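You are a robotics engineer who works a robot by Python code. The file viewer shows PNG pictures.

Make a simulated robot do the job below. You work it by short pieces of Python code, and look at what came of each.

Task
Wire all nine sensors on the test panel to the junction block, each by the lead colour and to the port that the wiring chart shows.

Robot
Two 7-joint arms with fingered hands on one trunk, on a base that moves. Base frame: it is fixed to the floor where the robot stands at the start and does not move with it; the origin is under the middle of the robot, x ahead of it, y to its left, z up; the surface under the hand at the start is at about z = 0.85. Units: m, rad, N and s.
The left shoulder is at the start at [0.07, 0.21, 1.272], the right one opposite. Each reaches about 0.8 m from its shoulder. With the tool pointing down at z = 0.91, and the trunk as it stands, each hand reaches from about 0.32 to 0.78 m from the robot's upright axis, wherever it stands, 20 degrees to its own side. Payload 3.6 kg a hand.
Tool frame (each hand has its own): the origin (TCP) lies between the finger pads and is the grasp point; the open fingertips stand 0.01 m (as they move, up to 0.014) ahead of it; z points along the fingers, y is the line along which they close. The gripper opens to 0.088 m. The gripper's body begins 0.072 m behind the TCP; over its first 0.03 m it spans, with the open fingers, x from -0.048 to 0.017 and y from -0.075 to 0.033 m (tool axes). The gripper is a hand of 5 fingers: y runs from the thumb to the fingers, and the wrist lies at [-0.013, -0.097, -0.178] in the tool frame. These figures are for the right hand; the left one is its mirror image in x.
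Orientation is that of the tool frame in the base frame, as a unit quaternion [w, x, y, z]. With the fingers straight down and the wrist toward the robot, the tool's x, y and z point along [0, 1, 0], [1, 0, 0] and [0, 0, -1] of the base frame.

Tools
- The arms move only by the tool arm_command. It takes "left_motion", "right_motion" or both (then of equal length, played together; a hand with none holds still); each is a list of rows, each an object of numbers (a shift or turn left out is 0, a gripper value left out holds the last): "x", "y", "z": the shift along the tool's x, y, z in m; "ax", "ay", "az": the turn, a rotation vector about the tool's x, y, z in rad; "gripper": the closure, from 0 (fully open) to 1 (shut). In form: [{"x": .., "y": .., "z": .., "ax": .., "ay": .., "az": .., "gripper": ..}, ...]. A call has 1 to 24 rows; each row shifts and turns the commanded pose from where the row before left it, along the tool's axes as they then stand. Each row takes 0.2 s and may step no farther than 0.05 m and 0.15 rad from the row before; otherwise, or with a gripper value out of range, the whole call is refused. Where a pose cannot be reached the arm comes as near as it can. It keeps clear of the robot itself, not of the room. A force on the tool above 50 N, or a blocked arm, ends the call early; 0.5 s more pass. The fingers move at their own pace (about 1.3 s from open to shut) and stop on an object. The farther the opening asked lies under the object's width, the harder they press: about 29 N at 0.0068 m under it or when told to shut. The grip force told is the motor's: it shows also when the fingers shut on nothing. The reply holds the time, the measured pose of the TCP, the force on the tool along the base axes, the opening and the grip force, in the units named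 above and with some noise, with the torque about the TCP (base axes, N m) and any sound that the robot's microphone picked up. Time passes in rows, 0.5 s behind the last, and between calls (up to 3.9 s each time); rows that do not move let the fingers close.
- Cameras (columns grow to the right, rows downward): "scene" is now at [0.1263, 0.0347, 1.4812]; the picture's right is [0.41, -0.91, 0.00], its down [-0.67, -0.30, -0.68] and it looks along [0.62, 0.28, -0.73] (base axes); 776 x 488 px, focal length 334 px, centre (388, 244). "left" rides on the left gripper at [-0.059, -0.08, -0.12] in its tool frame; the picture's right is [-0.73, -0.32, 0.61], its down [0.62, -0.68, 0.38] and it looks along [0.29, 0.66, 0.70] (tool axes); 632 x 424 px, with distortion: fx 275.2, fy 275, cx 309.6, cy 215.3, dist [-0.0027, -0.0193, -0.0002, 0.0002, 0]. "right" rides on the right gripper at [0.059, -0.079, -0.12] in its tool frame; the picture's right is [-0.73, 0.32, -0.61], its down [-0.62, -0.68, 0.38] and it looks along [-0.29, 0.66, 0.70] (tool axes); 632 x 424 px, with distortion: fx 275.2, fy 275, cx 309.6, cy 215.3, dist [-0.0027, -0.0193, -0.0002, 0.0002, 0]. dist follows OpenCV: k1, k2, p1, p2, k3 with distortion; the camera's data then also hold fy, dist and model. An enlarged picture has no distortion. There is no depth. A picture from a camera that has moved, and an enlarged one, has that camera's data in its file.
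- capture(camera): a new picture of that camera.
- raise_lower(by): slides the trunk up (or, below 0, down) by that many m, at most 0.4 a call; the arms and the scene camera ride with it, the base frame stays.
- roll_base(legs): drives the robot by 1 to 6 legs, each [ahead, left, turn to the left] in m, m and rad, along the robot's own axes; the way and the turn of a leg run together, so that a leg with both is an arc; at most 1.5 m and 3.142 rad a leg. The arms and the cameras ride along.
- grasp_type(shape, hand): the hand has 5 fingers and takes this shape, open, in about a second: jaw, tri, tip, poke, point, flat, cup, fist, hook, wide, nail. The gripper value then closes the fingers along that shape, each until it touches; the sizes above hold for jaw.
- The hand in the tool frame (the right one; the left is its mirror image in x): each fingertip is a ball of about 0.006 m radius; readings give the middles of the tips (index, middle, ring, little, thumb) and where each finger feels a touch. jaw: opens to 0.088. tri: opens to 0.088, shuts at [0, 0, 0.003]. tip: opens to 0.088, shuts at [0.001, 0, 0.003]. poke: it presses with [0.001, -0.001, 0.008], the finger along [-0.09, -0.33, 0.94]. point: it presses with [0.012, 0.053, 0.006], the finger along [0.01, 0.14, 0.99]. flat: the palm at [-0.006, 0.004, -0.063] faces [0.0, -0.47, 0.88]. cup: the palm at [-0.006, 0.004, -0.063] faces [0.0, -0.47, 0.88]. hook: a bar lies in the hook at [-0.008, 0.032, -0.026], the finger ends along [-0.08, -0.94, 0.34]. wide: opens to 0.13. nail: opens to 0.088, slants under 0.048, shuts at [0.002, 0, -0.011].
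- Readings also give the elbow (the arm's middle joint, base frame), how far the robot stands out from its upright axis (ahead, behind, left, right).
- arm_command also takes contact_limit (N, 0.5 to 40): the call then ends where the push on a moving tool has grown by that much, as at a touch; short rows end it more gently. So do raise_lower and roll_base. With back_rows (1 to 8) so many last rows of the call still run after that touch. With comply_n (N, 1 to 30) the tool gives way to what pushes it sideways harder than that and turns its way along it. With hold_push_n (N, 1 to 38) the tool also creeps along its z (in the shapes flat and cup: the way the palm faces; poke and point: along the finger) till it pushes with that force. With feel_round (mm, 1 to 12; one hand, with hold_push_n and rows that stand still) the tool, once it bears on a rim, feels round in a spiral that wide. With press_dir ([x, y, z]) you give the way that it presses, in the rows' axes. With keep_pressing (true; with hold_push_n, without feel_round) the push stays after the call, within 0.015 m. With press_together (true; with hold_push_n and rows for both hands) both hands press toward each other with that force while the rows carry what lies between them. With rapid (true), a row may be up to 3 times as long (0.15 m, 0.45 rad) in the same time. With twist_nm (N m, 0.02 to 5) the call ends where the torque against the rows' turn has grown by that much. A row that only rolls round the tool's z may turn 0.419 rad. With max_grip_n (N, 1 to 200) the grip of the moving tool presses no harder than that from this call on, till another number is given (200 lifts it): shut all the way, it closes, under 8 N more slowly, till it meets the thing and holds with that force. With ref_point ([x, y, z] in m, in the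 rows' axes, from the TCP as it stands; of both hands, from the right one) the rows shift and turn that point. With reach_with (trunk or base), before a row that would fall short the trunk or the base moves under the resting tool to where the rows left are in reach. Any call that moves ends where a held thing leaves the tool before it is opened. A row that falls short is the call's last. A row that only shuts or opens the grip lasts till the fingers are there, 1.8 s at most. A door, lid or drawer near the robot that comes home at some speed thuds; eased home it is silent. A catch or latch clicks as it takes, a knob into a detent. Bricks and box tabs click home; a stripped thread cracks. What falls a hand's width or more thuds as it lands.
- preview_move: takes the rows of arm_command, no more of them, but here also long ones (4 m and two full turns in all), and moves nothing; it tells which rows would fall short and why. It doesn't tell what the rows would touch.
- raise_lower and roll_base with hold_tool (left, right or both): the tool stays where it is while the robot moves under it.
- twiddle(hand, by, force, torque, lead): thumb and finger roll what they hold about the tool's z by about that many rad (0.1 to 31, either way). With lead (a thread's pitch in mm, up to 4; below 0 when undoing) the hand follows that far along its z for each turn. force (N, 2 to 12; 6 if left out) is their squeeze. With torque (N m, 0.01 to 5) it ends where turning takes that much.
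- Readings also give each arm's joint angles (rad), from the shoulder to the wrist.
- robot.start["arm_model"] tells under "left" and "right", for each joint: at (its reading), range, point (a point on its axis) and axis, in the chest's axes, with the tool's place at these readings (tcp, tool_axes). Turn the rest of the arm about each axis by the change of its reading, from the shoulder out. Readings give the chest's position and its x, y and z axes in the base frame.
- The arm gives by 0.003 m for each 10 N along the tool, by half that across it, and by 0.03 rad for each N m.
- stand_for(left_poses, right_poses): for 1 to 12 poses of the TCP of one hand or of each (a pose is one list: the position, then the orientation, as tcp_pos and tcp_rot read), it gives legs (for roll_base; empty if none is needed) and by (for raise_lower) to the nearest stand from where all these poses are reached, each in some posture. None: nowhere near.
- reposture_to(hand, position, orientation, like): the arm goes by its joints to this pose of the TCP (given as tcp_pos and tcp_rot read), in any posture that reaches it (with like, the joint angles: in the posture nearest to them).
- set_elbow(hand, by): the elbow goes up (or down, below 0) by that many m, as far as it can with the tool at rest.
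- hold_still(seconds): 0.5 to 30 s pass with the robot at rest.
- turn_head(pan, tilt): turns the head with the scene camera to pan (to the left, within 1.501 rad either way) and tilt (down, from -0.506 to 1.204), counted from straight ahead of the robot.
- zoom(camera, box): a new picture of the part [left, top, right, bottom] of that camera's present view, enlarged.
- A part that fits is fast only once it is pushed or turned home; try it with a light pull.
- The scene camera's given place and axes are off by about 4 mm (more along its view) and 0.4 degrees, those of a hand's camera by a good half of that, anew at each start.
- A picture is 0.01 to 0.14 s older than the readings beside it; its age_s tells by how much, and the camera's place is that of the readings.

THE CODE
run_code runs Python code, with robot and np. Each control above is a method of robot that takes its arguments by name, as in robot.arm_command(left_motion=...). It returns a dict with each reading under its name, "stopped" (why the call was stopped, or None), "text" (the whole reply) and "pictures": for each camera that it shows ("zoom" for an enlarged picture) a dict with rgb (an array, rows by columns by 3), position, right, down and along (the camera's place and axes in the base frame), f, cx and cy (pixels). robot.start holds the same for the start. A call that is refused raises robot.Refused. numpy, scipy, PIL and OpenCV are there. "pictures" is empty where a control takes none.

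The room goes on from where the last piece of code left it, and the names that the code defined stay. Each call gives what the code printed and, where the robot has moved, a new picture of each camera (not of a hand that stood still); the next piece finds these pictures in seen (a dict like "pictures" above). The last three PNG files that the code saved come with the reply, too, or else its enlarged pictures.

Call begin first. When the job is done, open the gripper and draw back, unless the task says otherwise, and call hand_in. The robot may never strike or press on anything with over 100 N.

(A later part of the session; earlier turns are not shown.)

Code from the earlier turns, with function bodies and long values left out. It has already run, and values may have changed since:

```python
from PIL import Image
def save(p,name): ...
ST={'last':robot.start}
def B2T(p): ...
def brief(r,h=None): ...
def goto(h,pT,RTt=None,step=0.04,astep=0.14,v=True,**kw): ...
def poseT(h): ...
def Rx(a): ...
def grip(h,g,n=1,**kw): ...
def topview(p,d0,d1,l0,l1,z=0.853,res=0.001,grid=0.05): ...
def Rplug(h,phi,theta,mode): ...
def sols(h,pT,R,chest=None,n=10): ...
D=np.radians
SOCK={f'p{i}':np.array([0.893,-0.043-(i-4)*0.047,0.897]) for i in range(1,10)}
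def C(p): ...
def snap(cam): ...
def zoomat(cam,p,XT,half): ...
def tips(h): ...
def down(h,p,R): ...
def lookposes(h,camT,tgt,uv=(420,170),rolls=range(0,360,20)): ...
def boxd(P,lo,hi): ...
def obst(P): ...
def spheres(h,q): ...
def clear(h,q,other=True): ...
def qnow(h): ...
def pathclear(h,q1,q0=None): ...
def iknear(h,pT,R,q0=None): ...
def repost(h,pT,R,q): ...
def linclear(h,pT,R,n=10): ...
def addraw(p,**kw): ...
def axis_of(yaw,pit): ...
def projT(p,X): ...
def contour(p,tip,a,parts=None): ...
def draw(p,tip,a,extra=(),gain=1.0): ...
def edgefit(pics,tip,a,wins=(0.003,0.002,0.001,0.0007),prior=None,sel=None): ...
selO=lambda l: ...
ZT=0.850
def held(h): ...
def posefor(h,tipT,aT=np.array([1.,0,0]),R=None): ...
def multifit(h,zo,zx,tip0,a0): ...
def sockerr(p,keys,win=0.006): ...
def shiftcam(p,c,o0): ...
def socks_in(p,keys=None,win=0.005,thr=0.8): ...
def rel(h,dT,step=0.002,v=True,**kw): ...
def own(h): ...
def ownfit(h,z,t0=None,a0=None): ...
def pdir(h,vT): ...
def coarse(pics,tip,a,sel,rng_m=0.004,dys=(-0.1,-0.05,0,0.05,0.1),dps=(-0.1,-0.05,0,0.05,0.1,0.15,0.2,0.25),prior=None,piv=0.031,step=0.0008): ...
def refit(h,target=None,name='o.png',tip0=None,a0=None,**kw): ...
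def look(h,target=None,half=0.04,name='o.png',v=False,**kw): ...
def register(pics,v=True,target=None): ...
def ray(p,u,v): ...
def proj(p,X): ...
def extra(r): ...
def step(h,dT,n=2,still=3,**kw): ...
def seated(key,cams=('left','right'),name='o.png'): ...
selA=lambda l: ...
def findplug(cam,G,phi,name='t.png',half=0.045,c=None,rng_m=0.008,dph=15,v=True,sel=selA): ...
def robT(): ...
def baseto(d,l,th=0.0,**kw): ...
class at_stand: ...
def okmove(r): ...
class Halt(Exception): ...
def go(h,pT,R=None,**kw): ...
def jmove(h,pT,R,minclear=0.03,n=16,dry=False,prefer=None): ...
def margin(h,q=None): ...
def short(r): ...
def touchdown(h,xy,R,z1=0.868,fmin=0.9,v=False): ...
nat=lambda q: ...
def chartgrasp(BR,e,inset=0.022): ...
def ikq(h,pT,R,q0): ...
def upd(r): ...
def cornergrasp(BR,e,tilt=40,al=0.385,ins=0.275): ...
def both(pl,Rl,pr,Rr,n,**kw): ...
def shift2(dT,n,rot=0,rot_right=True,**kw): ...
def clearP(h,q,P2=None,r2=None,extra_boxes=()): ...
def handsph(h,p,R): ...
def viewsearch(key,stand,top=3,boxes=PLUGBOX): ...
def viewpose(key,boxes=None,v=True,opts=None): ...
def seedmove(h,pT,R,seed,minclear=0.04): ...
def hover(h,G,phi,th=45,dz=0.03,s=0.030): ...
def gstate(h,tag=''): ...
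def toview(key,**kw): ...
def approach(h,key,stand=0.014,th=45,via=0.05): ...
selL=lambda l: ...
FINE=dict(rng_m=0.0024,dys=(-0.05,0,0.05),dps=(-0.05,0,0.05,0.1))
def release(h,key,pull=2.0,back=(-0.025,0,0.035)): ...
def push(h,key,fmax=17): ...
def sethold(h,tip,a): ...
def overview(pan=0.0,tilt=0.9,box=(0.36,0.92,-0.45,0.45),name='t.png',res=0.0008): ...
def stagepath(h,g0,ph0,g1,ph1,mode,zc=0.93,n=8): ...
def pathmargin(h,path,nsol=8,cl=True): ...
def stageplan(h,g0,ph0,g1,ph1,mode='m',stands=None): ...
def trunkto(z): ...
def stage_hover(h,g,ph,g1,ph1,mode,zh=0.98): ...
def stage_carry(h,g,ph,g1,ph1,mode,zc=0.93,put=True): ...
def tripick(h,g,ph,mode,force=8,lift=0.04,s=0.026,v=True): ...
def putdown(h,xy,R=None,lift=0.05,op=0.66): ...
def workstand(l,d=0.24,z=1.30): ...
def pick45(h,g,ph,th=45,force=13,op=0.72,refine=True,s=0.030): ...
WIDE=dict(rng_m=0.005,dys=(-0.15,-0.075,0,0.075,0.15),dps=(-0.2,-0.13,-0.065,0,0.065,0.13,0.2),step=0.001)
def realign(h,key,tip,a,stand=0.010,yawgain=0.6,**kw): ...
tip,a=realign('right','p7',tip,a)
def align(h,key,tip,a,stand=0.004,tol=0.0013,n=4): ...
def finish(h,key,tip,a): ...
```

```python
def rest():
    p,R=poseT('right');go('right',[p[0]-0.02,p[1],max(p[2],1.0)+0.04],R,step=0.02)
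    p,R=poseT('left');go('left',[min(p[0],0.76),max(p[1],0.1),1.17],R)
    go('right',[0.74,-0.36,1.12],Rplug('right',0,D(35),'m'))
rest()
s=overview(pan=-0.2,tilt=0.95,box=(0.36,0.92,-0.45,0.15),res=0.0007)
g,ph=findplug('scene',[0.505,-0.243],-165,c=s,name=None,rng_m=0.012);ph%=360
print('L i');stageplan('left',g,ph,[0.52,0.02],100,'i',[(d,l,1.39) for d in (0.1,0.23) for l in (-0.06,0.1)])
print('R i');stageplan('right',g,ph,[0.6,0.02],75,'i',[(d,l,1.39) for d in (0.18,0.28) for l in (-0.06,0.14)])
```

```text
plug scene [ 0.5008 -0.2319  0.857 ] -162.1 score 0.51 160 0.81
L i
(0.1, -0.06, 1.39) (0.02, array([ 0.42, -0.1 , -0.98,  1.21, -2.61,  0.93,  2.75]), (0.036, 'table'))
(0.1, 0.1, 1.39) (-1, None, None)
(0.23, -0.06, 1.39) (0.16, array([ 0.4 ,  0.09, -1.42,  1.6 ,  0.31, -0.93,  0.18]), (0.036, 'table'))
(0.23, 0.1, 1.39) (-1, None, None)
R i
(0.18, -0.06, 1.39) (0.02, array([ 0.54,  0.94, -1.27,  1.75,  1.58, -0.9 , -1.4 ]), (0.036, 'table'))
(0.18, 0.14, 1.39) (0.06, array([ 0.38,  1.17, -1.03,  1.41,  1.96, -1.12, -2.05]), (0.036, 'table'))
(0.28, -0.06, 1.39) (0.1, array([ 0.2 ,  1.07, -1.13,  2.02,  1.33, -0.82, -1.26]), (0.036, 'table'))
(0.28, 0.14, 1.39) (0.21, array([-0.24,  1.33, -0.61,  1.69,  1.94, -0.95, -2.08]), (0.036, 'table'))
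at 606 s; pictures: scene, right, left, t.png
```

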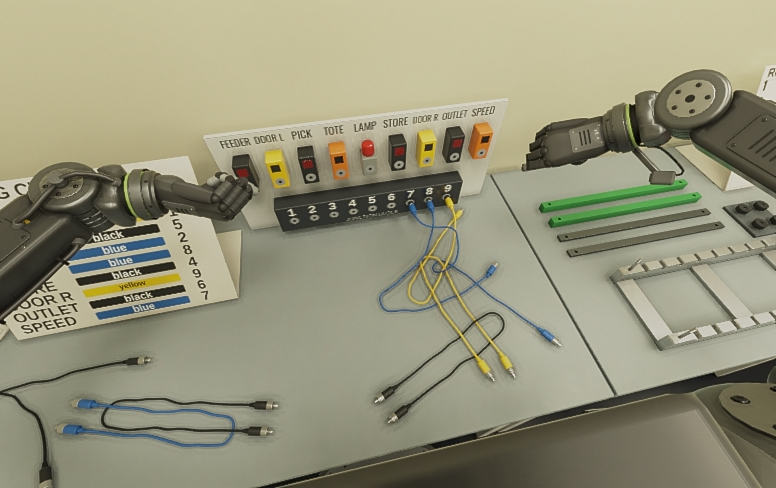

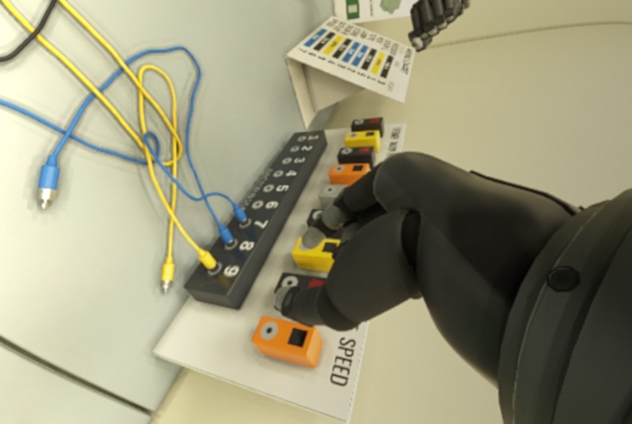

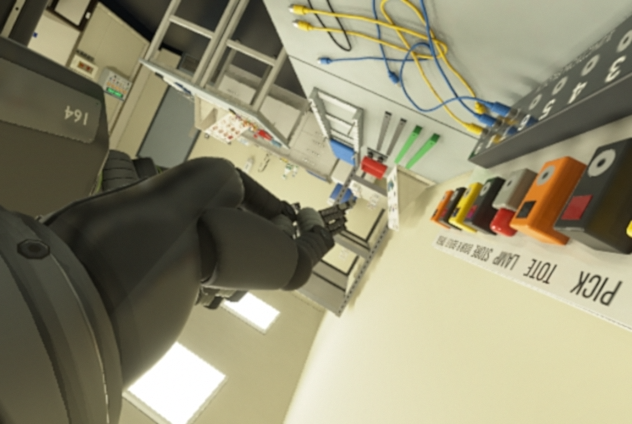

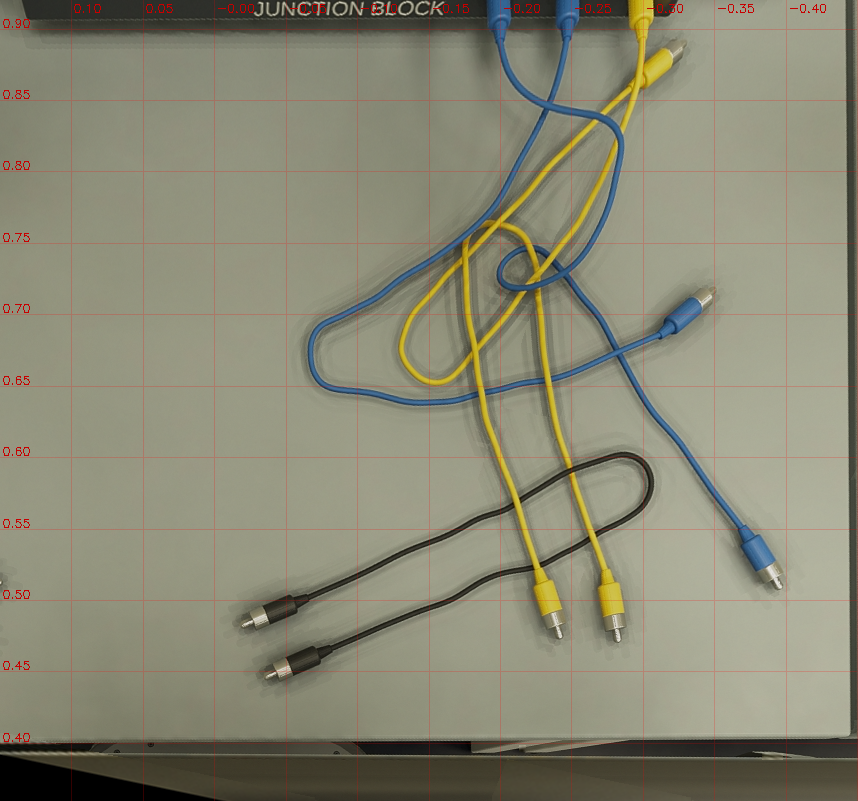

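```python
go('right',[0.66,-0.36,1.08])
trunkto(1.385);baseto(0.28,0.14)
G1,P1=np.array([0.62,0.04]),72
stage_hover('right',g,ph,G1,P1,'i')
g,ph=findplug('right',g,ph,rng_m=0.008);ph%=360
if ST['fscore']<0.3: raise Halt('weak')
grip('right',0.72,1)
stage_carry('right',g,ph,G1,P1,'i',zc=0.92,put=False)
r=upd(robot.hold_still(seconds=1));brief(r,'right')
```

```text
trunk 1.3858 None
base [ 0.2794  0.1425 -0.008 ] None {}
plan 0.1 [ 0.01  1.41 -0.94  1.71  2.04 -0.87 -2.13] (0.036, 'table')
seedmove right [ 0.09  1.64 -0.99  1.93  2.16 -0.85 -2.09] 0.0 0.56 (0.154, 'table')
  -> [ 0.23  1.63 -1.13  1.92  2.16 -0.85 -2.11] None
[ 0.19   1.408 -1.148  1.688  2.082 -0.836 -2.155]
plug right [ 0.5003 -0.2347  0.857 ] -161.8 score 0.42 131 0.71
down [ 0.4956 -0.2366  0.8597] [[0.0095, 0.0206, 0.0095], None, None, None, [0.0029, -0.0222, 0.01]]
shut [ 0.4964 -0.2373  0.8603] 7.3 [[0.0073, 0.0051, 0.0034], [-0.0072, 0.0052, 0.0042], None, None, [0.0008, -0.0108, 0.0046]]
lift 8.0 [[0.0083, 0.0049, 0.0029], [-0.0081, 0.0047, 0.0042], None, None, [-0.0006, -0.0092, 0.0028]] [[0.0077, 0.0089, 0.0039], [-0.0085, 0.0082, 0.0038], [0.0002, -0.0127, 0.003]]
carried [-0.305  0.185 -0.581  2.044 -0.538 -1.299  0.962] 0.0052
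t=646.2 stop=None
 right T=[0.6196 0.0406 0.9198] F=[-0.1 -0.1  0.1] w=0.0052 g=7.8 q=[-0.307, 0.185, -0.583, 2.046, -0.539, -1.299, 0.96]
  right_touch: [[0.0067, 0.0041, 0.0032], [-0.0086, 0.0048, 0.0039], None, None, [0.0002, -0.0089, 0.0031]]
at 646 s; pictures: scene, right, left, t.png
```

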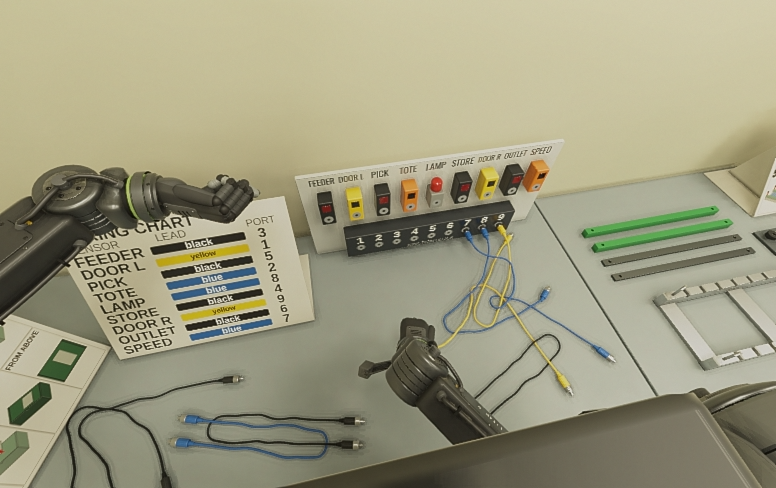

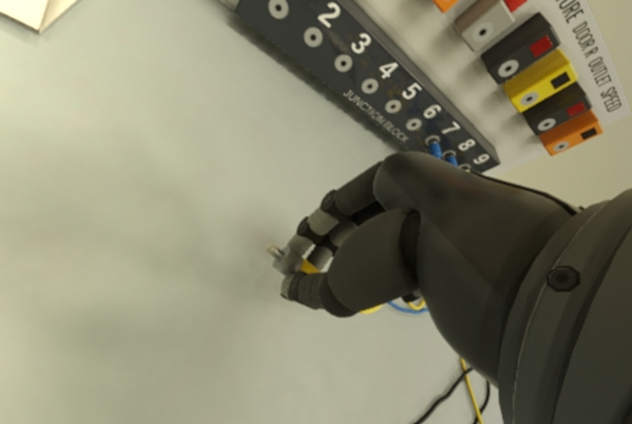

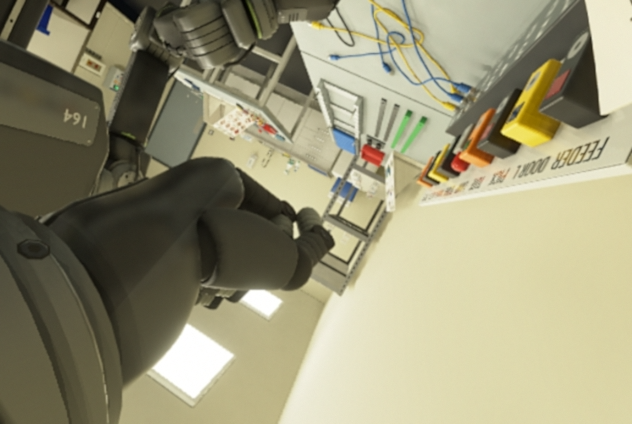

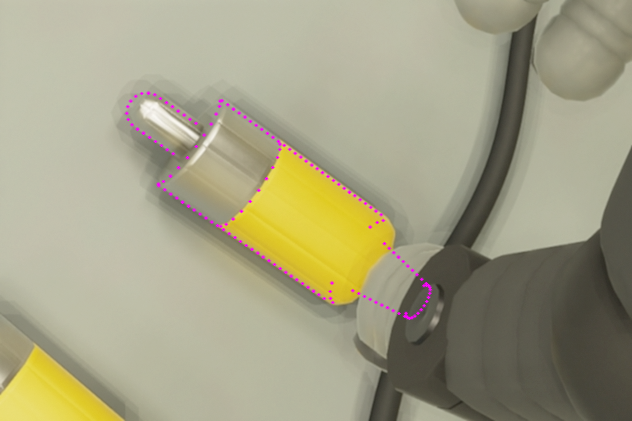

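```python
putdown('right',G1,lift=0.06)
upd(robot.hold_still(seconds=0.5))
g,ph=findplug('right',G1-0.004*axis_of(D(P1),0)[:2],P1,rng_m=0.016,dph=24)
go('right',[0.62,-0.08,1.03],Rplug('right',D(110),0,'i'))
go('right',[0.66,-0.22,1.10],Rplug('right',0,D(30),'m'));print(qnow('right'))
stageplan('left',g,ph,[0.66,0.40],80,'m',[(0.28,0.14,1.385),(0.15,0.1,1.385),(0.15,0.1,1.3)])
```

```text
put at [0.621 0.04  0.861]
plug right [0.6109 0.034  0.857 ] 92.1 score 0.55 134 0.81
[-0.819  1.196  0.583  2.039  1.887 -0.916 -1.78 ]
(0.28, 0.14, 1.385) (0.12, array([-0.16, -0.21, -0.85,  1.59, -0.76, -1.23,  0.93]), (0.036, 'table'))
(0.15, 0.1, 1.385) (0.11, array([ 0.28, -0.08, -0.86,  1.37, -0.36, -1.22,  0.98]), (0.036, 'table'))
(0.15, 0.1, 1.3) (0.03, array([ 1.28,  0.09, -1.96,  1.62,  0.57, -1.34,  1.9 ]), (0.036, 'table'))
at 658 s; pictures: scene, right, t.png
```

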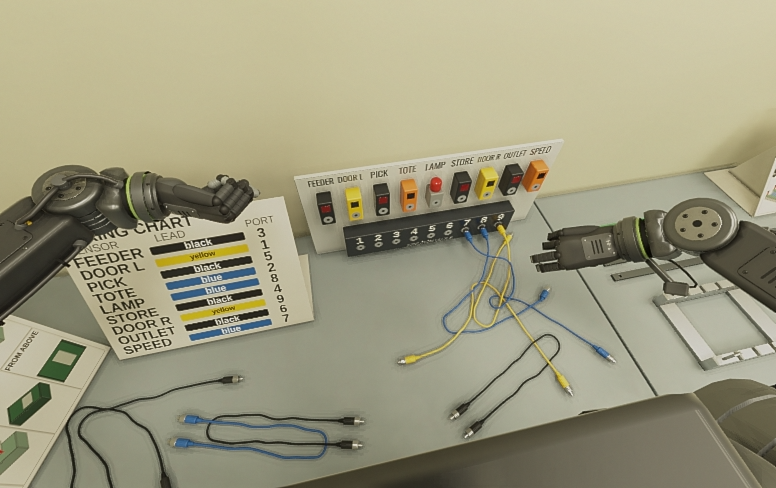

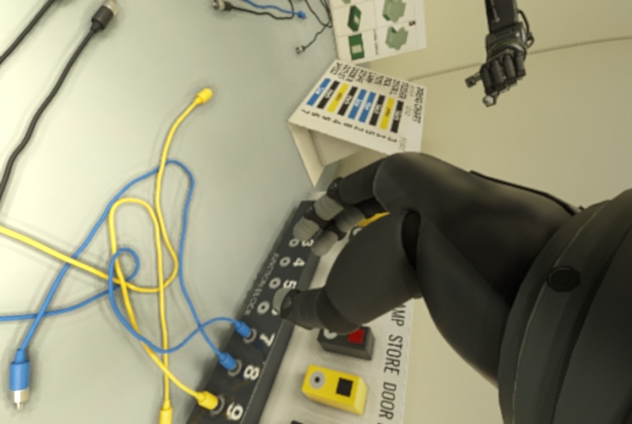

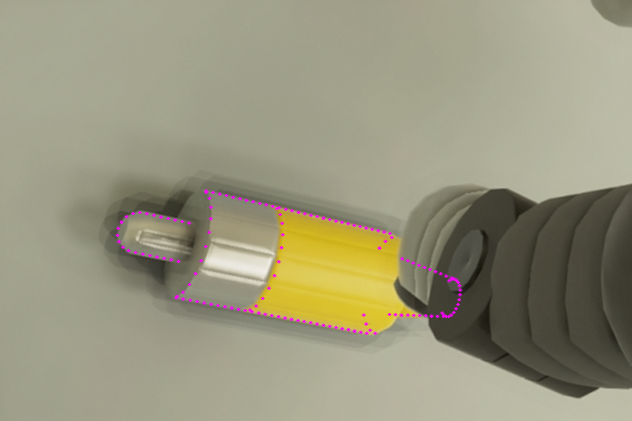

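```python
G1,P1=np.array([0.64,0.38]),70
stageplan('left',g,ph,G1,P1,'m',[(0.22,-0.05,1.385),(0.12,-0.05,1.385)])
baseto(0.20,-0.05)
print(qnow('left'),poseT('left')[0])
stage_hover('left',g,ph,G1,P1,'m',zh=1.0)
g,ph=findplug('left',g,ph,rng_m=0.008)
if ST['fscore']<0.3: raise Halt('weak')
tripick('left',g,ph,'m')
upd(robot.turn_head(pan=0.0,tilt=0.9))
for t in np.linspace(0,1,5)[1:]:
    go('left',np.r_[g+(G1-g)*t,0.90+0.06*t],Rplug('left',D(ph+(P1-ph)*t),0,'m'),step=0.012,contact_limit=3)
r=upd(robot.hold_still(seconds=1));brief(r,'left')
```

```text
(0.22, -0.05, 1.385) (0.2, array([-0.18,  0.13, -0.49,  1.9 , -0.32, -1.13,  0.61]), (0.036, 'table'))
(0.12, -0.05, 1.385) (0.21, array([ 0.18,  0.19, -0.6 ,  1.59, -0.14, -1.13,  0.71]), (0.036, 'table'))
base [ 0.1993 -0.0531  0.002 ] None {}
[ 0.88   0.984 -0.981  1.765 -0.6    0.873 -0.197] [0.724  0.049  1.2578]
plan 0.17 [-0.04  0.27 -0.64  1.84 -0.26 -1.17  0.79] (0.036, 'table')
seedmove left [-0.14 -0.   -0.4   2.12 -0.31 -1.39  0.38] 0.0 0.02 (0.159, 'sens')
  -> [-0.14  0.   -0.41  2.13 -0.31 -1.4   0.38] None
[-0.131  0.141 -0.492  1.855 -0.295 -1.127  0.613]
plug left [0.6094 0.0302 0.857 ] 92.0 score 0.61 143 0.78
down [0.6085 0.0351 0.8597] [None, [0.0107, 0.0196, 0.0092], None, None, [-0.0028, -0.0254, 0.0096]]
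shut [0.6075 0.0346 0.8605] 7.7 [[-0.0065, 0.0053, 0.004], [0.007, 0.0042, 0.0027], None, None, [-0.0006, -0.0109, 0.0062]]
lift 7.9 [[-0.0077, 0.0048, 0.0036], [0.0065, 0.005, 0.0027], None, None, [-0.0005, -0.0074, 0.0029]] [[-0.0079, 0.0094, 0.0025], [0.0068, 0.0095, 0.0033], [-0.0007, -0.0128, 0.0032]]
t=700.9 stop=None
 left T=[0.64   0.3808 0.9615] F=[-0.2 -0.4 -0. ] w=0.0058 g=8.0 q=[-0.031, 1.241, -0.459, 1.592, 1.407, -0.483, -0.321]
  left_touch: [[-0.0073, 0.0057, 0.0026], [0.0056, 0.0044, 0.0029], None, None, [0.0005, -0.0086, 0.0024]]
at 701 s; pictures: scene, right, left, t.png
```

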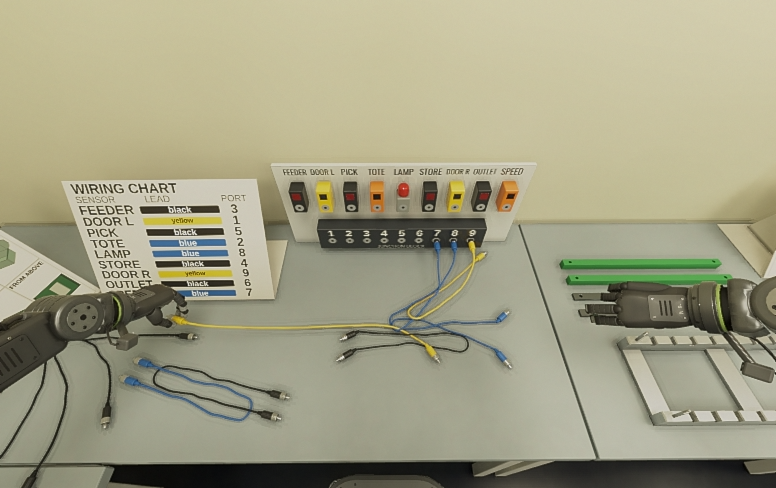

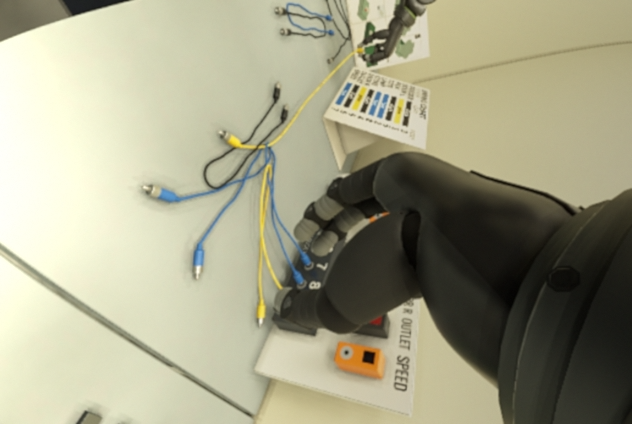

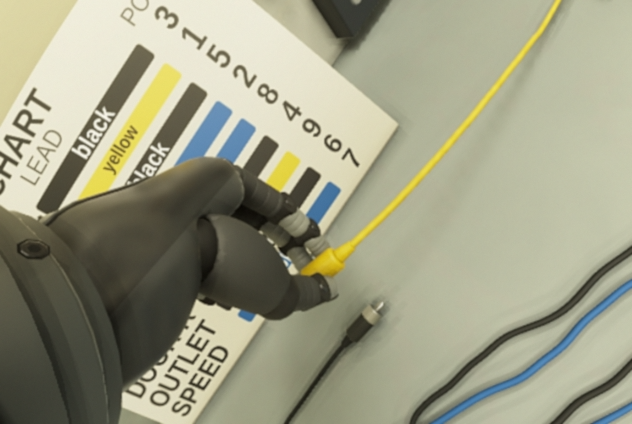

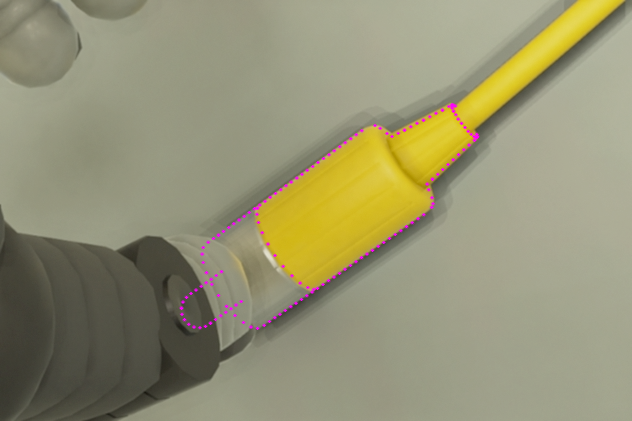

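```python
s=snap('scene');z=zoomat('scene',s,[0.66,-0.13,0.86],0.16);save(z,'z.png')
c=snap('right');z=zoomat('right',c,[0.66,-0.12,0.86],0.12);save(z,'z2.png')
```

```text
at 701 s; pictures: z.png, z2.png
```

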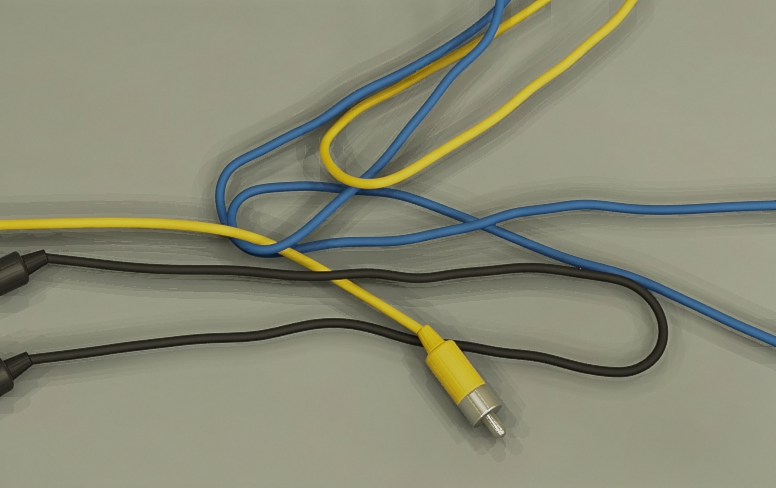

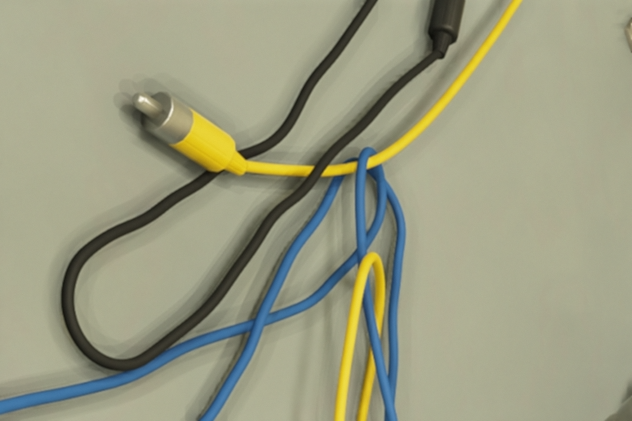

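```python
ims=[]
for pT in ([0.63,0.45,0.96],[0.62,0.52,0.96]):
    go('left',pT,Rplug('left',D(80),0,'m'),step=0.008,contact_limit=3)
    r=upd(robot.hold_still(seconds=0.7));print(B2T(r['left_mean force']).round(1),clear('left',qnow('left')),round(margin('left'),2))
    s=snap('scene');ims.append(zoomat('scene',s,[0.66,-0.08,0.86],0.2)['rgb'])
Image.fromarray(np.vstack(ims)).save('z.png')
```

```text
[-0.1 -0.1 -0.5] (0.121, 'chart') 0.99
[ 0.1 -0.5 -0.2] (0.129, 'chart') 0.84
at 709 s; pictures: scene, left, z.png
```

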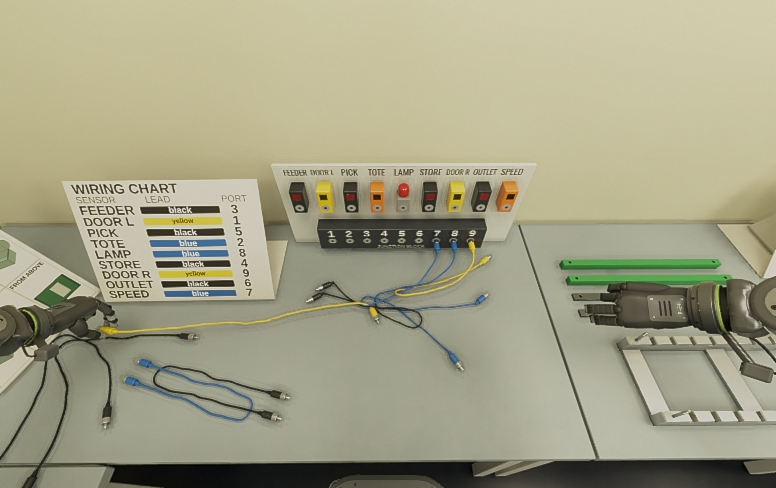

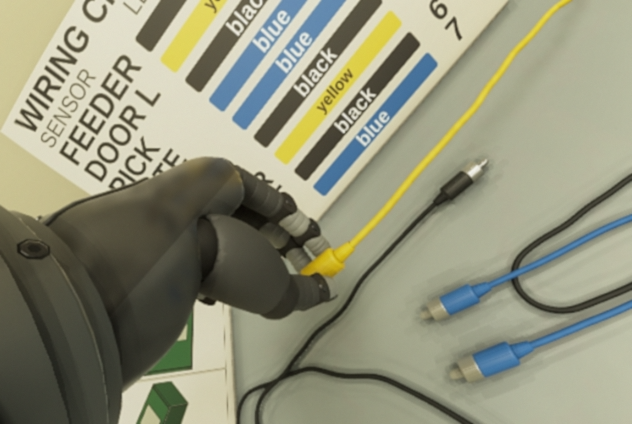

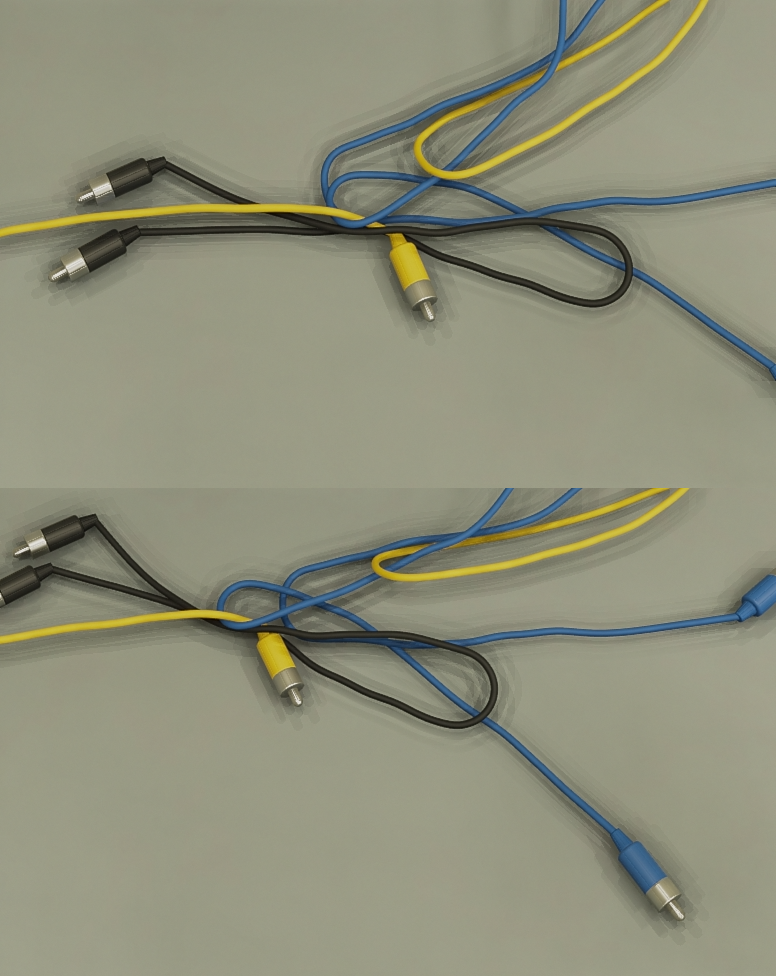

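```python
s=snap('scene');z=zoomat('scene',s,[0.71,-0.05,0.86],0.13)
Image.fromarray(topview(z,0.62,0.80,-0.18,0.08,z=ZT+0.004,res=0.00025,grid=0.02)).save('t.png')
print(qnow('right'),poseT('right')[0])
Rp=Rplug('right',D(-20),D(10),'m')
print([(q.round(1),round(float(m),2),el.round(2)) for q,m,el in sols('right',[0.72,-0.04,0.865],Rp)[:3]])
```

```text
[-0.815  1.199  0.578  2.035  1.89  -0.913 -1.782] [ 0.5821 -0.4134  1.1002]
[(array([ 0.6,  0.2, -1.1,  1. ,  0.9, -0.6, -0.7]), 0.6, array([ 0.46, -0.3 ,  1.15])), (array([ 0.6,  0.2, -1. ,  1. , -2.3,  0.7,  2.4]), 0.57, array([ 0.45, -0.29,  1.14])), (array([ 1.2,  0.1, -2.4,  1. ,  0.6, -0. ,  0.8]), 0.2, array([ 0.55, -0.27,  1.27]))]
at 709 s; pictures: t.png
```

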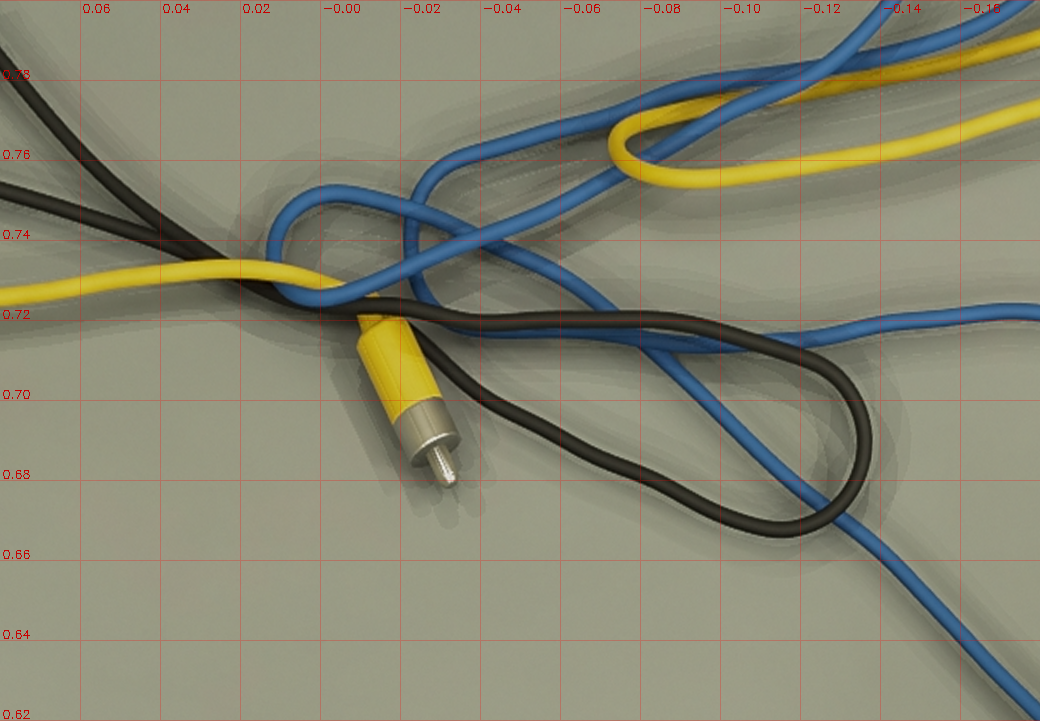

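```python
Rp=Rplug('right',D(0),D(0),'m')
seedmove('right',[0.66,-0.22,1.05],Rplug('right',0,D(20),'m'),[0.8,0.8,-1.2,1.6,1.2,-0.6,-0.9])
grip('right',1.0,3,max_grip_n=5)
go('right',[0.737,-0.05,0.92],Rp);print(qnow('right'))
go('right',[0.737,-0.05,0.885],Rp,step=0.006,contact_limit=4)
for i in range(14):
    r,F=step('right',[0,0,-0.002],n=1,still=3,contact_limit=6)
    if F[2]>3: break
print(poseT('right')[0],F)
ims=[]
for pT in ([0.61,0.555,0.96],[0.60,0.60,0.96]):
    r=goto('left',pT,None,step=0.006,contact_limit=4,v=False)
    r2=upd(robot.hold_still(seconds=0.7));print(r['stopped'],B2T(r2['left_mean force']).round(1),B2T(r2['right_mean force']).round(1),clear('left',qnow('left')),round(margin('left'),2))
    s=snap('scene');ims.append(zoomat('scene',s,[0.72,0.0,0.86],0.2)['rgb'])
    if r['stopped']: break
Image.fromarray(np.vstack(ims)).save('z.png')
```

```text
seedmove right [ 0.79  1.05 -1.17  1.95  1.4  -0.75 -0.98] 0.0 0.57 (0.177, 'nbr')
  -> [ 0.74  1.05 -1.12  1.96  1.4  -0.77 -0.99] None
[ 0.871  0.176 -1.201  0.833  1.546 -0.951 -1.239]
[ 0.7369 -0.0494  0.8635] [ 0.4564 -0.324   4.01  ]
None [ 0.6 -2.3 -0.7] [0.  1.4 3.2] (0.137, 'table') 0.71
None [-0.1 -0.2 -0.4] [ 0.9 -0.2  0.6] (0.137, 'table') 0.54
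at 738 s; pictures: scene, right, left, z.png
```

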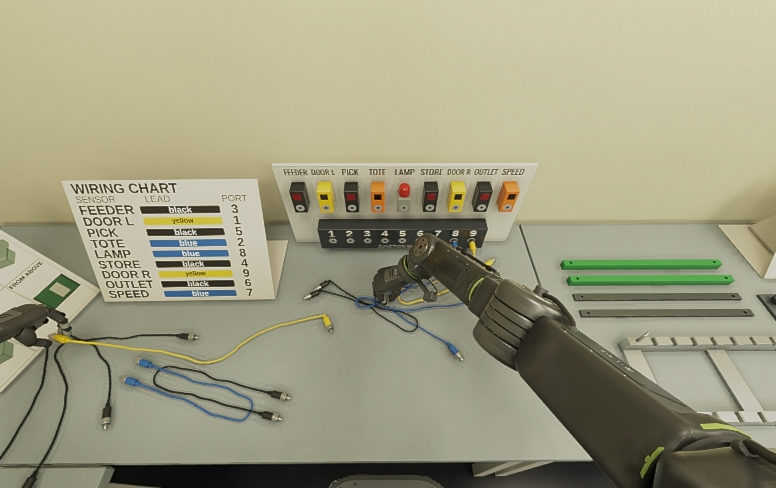

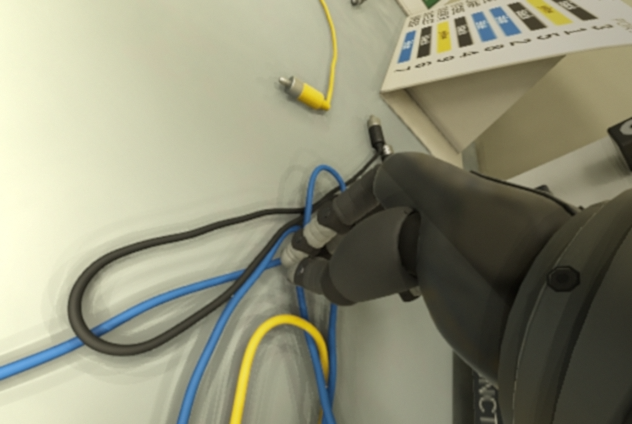

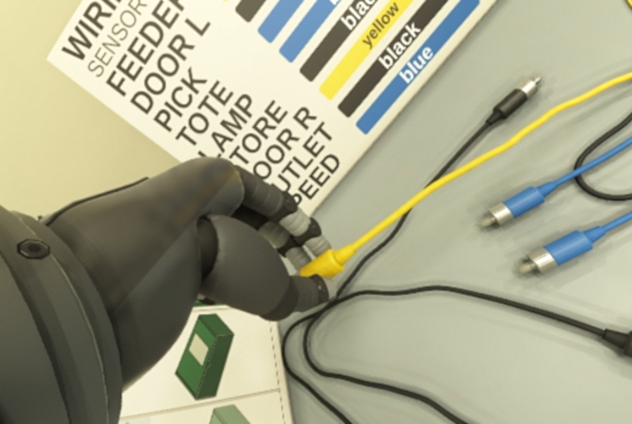

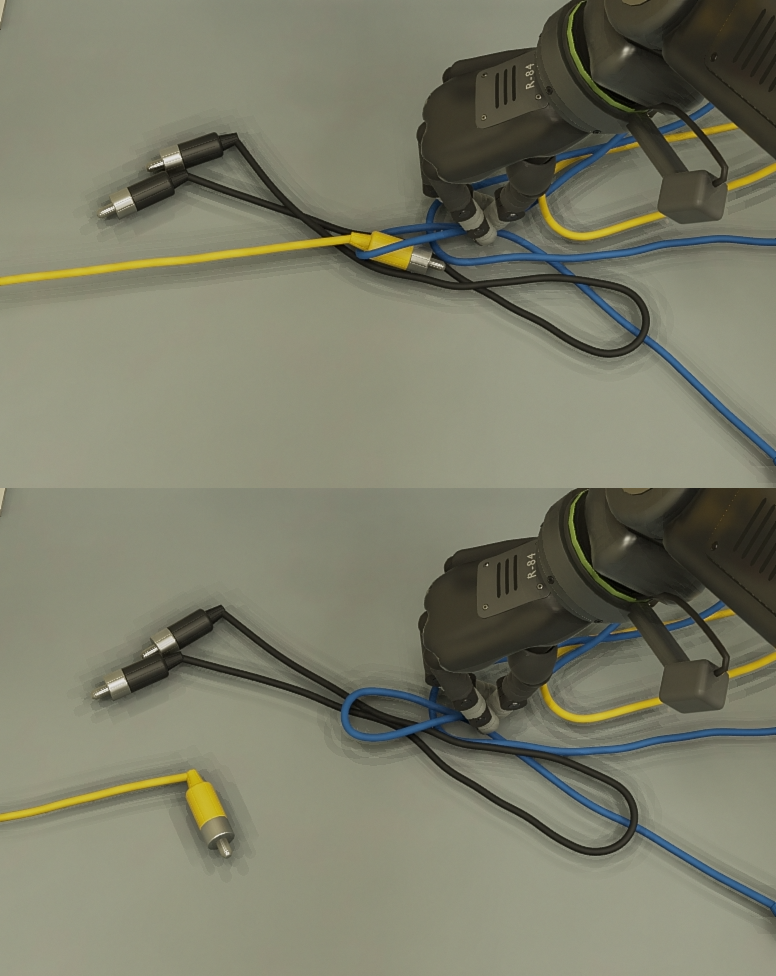

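```python
p,R=poseT('right');go('right',p+[0,0,0.06],R,step=0.01);grip('right',0.66,2)
go('right',[0.68,-0.30,1.08],Rplug('right',0,D(25),'m'))
for pT,f in (([0.66,0.52,0.95],50),([0.68,0.40,0.94],10),([0.68,0.28,0.93],-15),([0.70,0.18,0.91],-20)):
    go('left',pT,Rplug('left',D(f),0,'m'),step=0.02,astep=0.1);print(clear('left',qnow('left')),round(margin('left'),2))
putdown('left',[0.70,0.18])
go('left',[0.66,0.30,1.05]);go('left',[0.60,0.50,1.15])
s=overview(pan=0.1,tilt=0.95,box=(0.36,0.92,-0.45,0.55),res=0.0008)
```

```text
(0.085, 'chart') 0.2
(0.074, 'chart') 0.02
(0.08, 'chart') 0.09
(0.063, 'chart') 0.14
put at [0.699 0.18  0.861]
t=763.0 stop=None
 left T=[0.6271 0.4064 1.1045] F=[-0.1 -0.6  0.5] w=0.0303 g=0.0 q=[1.901, 1.138, -2.513, 1.176, 2.557, -1.414, -2.253]
  left hand out of reach, approached as far as the arm can: row 4 (row 4: joint 3, 6 at its end (1 is at the shoulder); short by 0.028 m and 0.0 rad)
  left joints allow a turn about the tool's z of: [0.0, -3.142]
Traceback (most recent call last):
  File "code109", line 7, in <module>
    go('left',[0.66,0.30,1.05]);go('left',[0.60,0.50,1.15])
                                ~~^^^^^^^^^^^^^^^^^^^^^^^^^
  File "code60", line 7, in go
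    brief(r,h);raise Halt('move fell short')
               ^^^^^^^^^^^^^^^^^^^^^^^^^^^^^
Halt: move fell short
at 763 s; pictures: scene, right, left
```

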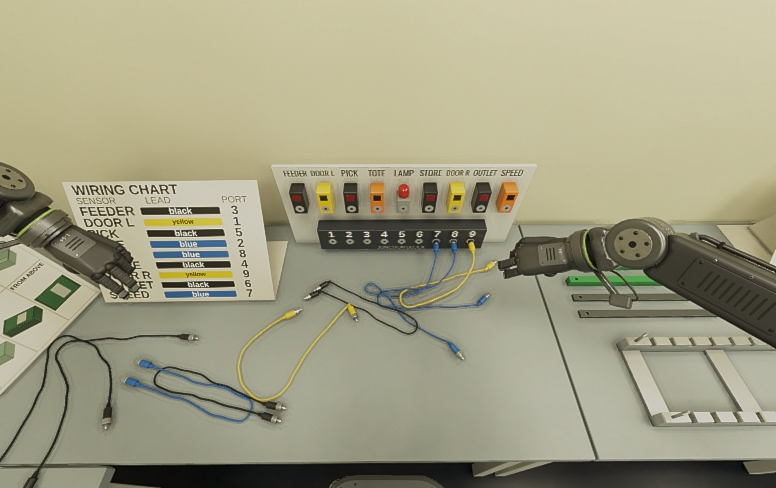

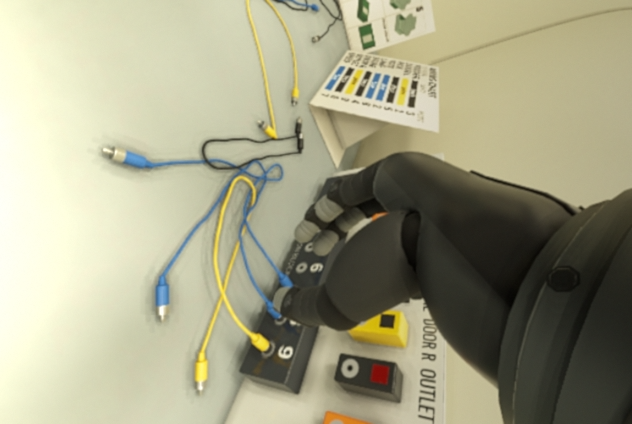

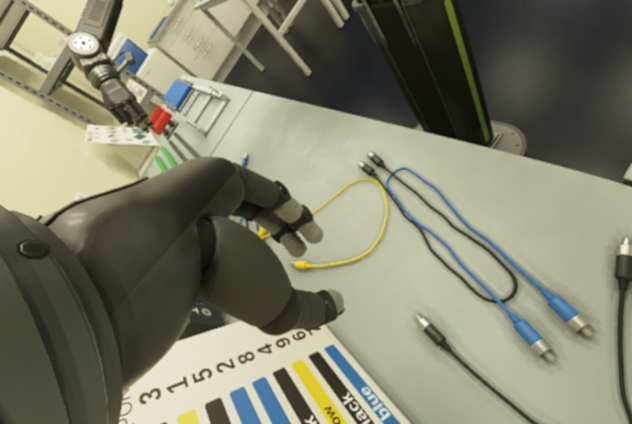

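```python
s=overview(pan=0.0,tilt=0.95,box=(0.40,0.92,-0.42,0.40),res=0.0007)
```

```text
at 764 s; pictures: scene, t.png
```

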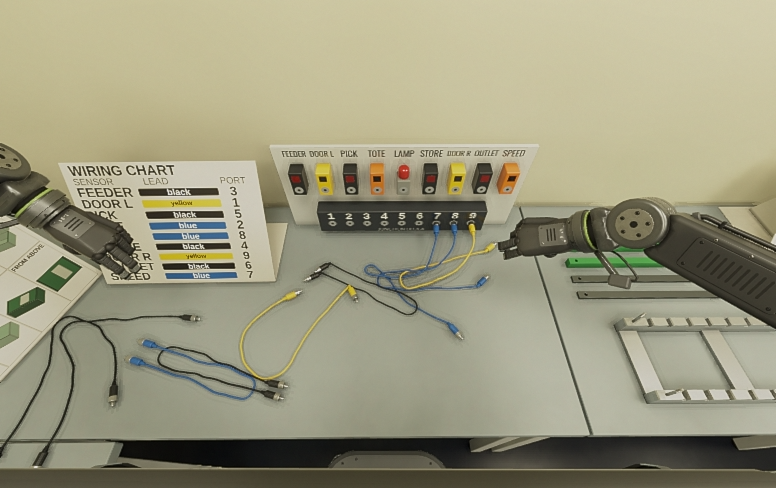

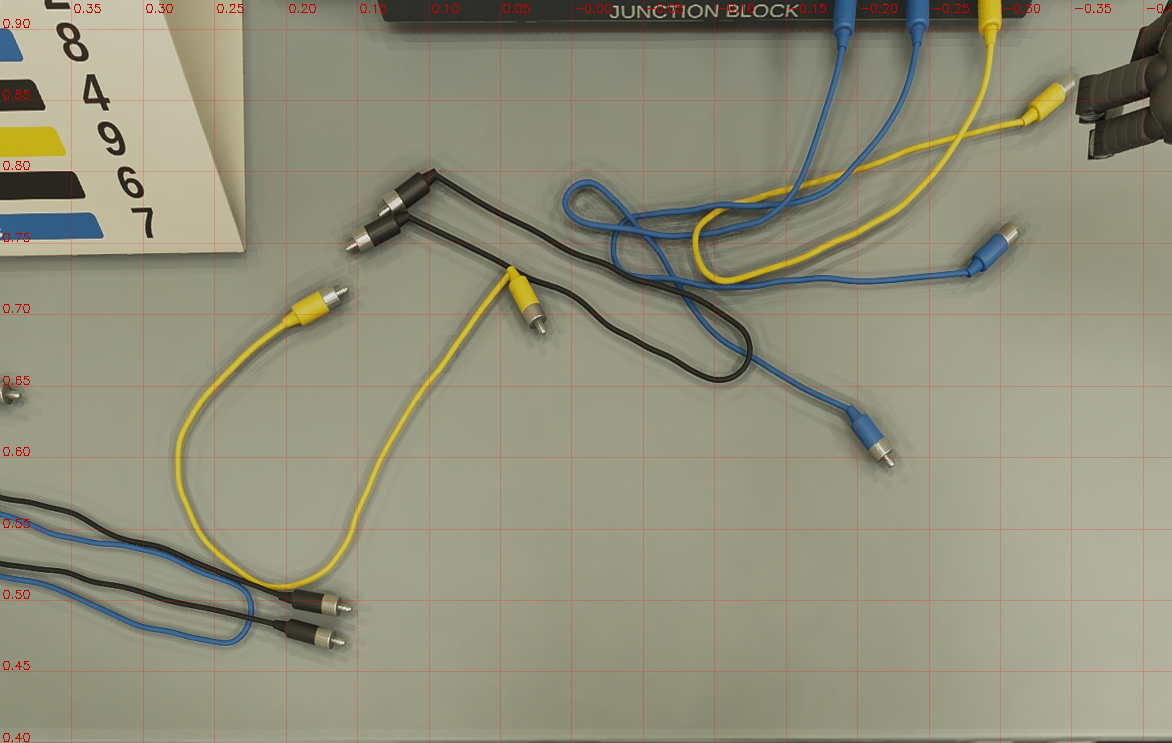

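```python
g,ph=findplug('scene',[0.757,0.135],116,c=s,name='t.png',rng_m=0.008)
G1,P1=np.array([0.60,-0.08]),0
print('L m');stageplan('left',g,ph,G1,P1,'m',[(d,l,1.36) for d in (0.22,0.3) for l in (-0.06,0.05)])
print('R i');stageplan('right',g,ph,G1,45,'i',[(d,l,1.36) for d in (0.22,0.3) for l in (0.05,0.15)])
```

```text
plug scene [0.7578 0.1318 0.857 ] 115.1 score 0.47 152 0.68
L m
(0.22, -0.06, 1.36) (0.12, array([ 0.21,  0.06, -0.21,  1.53, -0.3 , -1.21,  0.69]), (0.036, 'table'))
(0.22, 0.05, 1.36) (0.05, array([ 0.3 , -0.05, -0.46,  1.4 , -0.42, -1.3 ,  0.95]), (0.036, 'table'))
(0.3, -0.06, 1.36) (0.09, array([-0.06,  0.02, -0.16,  1.84, -0.36, -1.24,  0.63]), (0.036, 'table'))
(0.3, 0.05, 1.36) (0.05, array([-0.01, -0.15, -0.36,  1.71, -0.6 , -1.29,  0.8 ]), (0.036, 'table'))
R i
(0.22, 0.05, 1.36) (-1, None, None)
(0.22, 0.15, 1.36) (-1, None, None)
(0.3, 0.05, 1.36) (-1, None, None)
(0.3, 0.15, 1.36) (-1, None, None)
at 764 s; pictures: t.png
```

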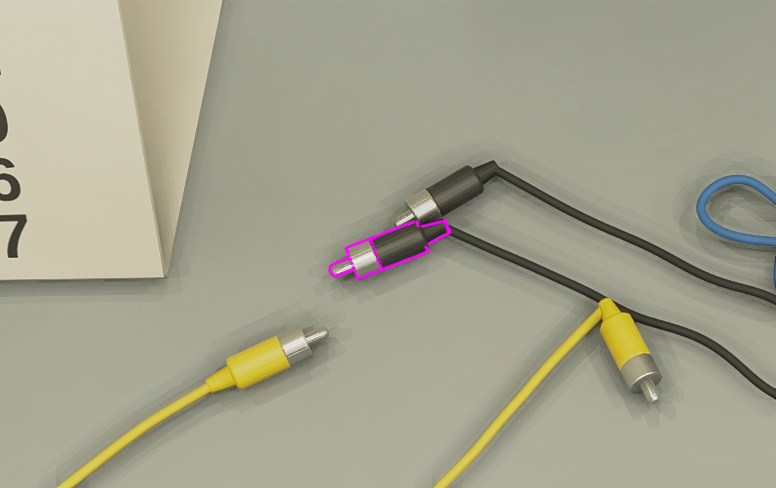

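```python
def stage_hover(h,g,ph,g1,ph1,mode,zh=0.98,shape='tri',op=0.70):
    path=stagepath(h,g,ph,g1,ph1,mode);mg,q0,cm=pathmargin(h,path,nsol=12);print('plan',mg,q0,cm)
    if mg<0.08: raise Halt('no plan')
    if ST['last'][h+'_shape']!=shape: upd(robot.grasp_type(shape=shape,hand=h))
    grip(h,op,1)
    seedmove(h,np.r_[g,zh],path[0][1],q0,minclear=0.03)
    go(h,*path[0]);upd(robot.hold_still(seconds=0.5));print(qnow(h))
def carry(h,g,ph,g1,ph1,mode,zc=0.93,put=True):
    for p,R in stagepath(h,g,ph,g1,ph1,mode,zc=zc,n=5)[2:-1]:
        r=go(h,p,R,step=0.02,astep=0.1)
    print('carried',qnow(h),r[h+'_width'])
    if put: putdown(h,g1)
G1,P1=np.array([0.60,-0.05]),5
stage_hover('left',g,ph-8,G1,P1,'m',shape='tip',op=0.74)
g,ph=findplug('left',g,ph,rng_m=0.006)
tripick('left',g,ph,'m',force=7,s=0.0155,lift=0.03)
carry('left',g,ph,G1,P1,'m',zc=0.92)
```

```text
plan 0.29 [ 0.64  0.53 -1.15  1.37  0.18 -1.06  1.32] (0.036, 'table')
seedmove left [ 0.8   0.66 -1.25  1.61  0.33 -1.22  1.36] 0.0 0.19 (0.042, 'chart')
  -> [ 0.77  0.65 -1.19  1.63  0.31 -1.25  1.33] None
[ 0.679  0.559 -1.215  1.405  0.202 -1.072  1.37 ]
plug left [0.7603 0.1307 0.857 ] 123.5 score 0.37 135 0.65
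down [0.7538 0.1428 0.8602] [[-0.0019, 0.0185, 0.0105], None, None, None, None]
shut [0.7532 0.1427 0.8608] 7.1 [[-0.0013, 0.0095, 0.006], None, None, None, [0.0, -0.0059, 0.0024]]
lift 7.3 [[-0.0001, 0.0086, 0.0031], None, None, None, [-0.0007, -0.0061, 0.0025]] [[-0.0004, 0.0108, 0.0041], [0.0067, -0.0028, -0.0495], [0.0004, -0.0102, 0.0026]]
carried [ 1.21   0.457 -2.079  1.621  1.311 -0.319 -0.241] 0.0086
put at [ 0.6   -0.05   0.861]
at 803 s; pictures: scene, left, t.png
```

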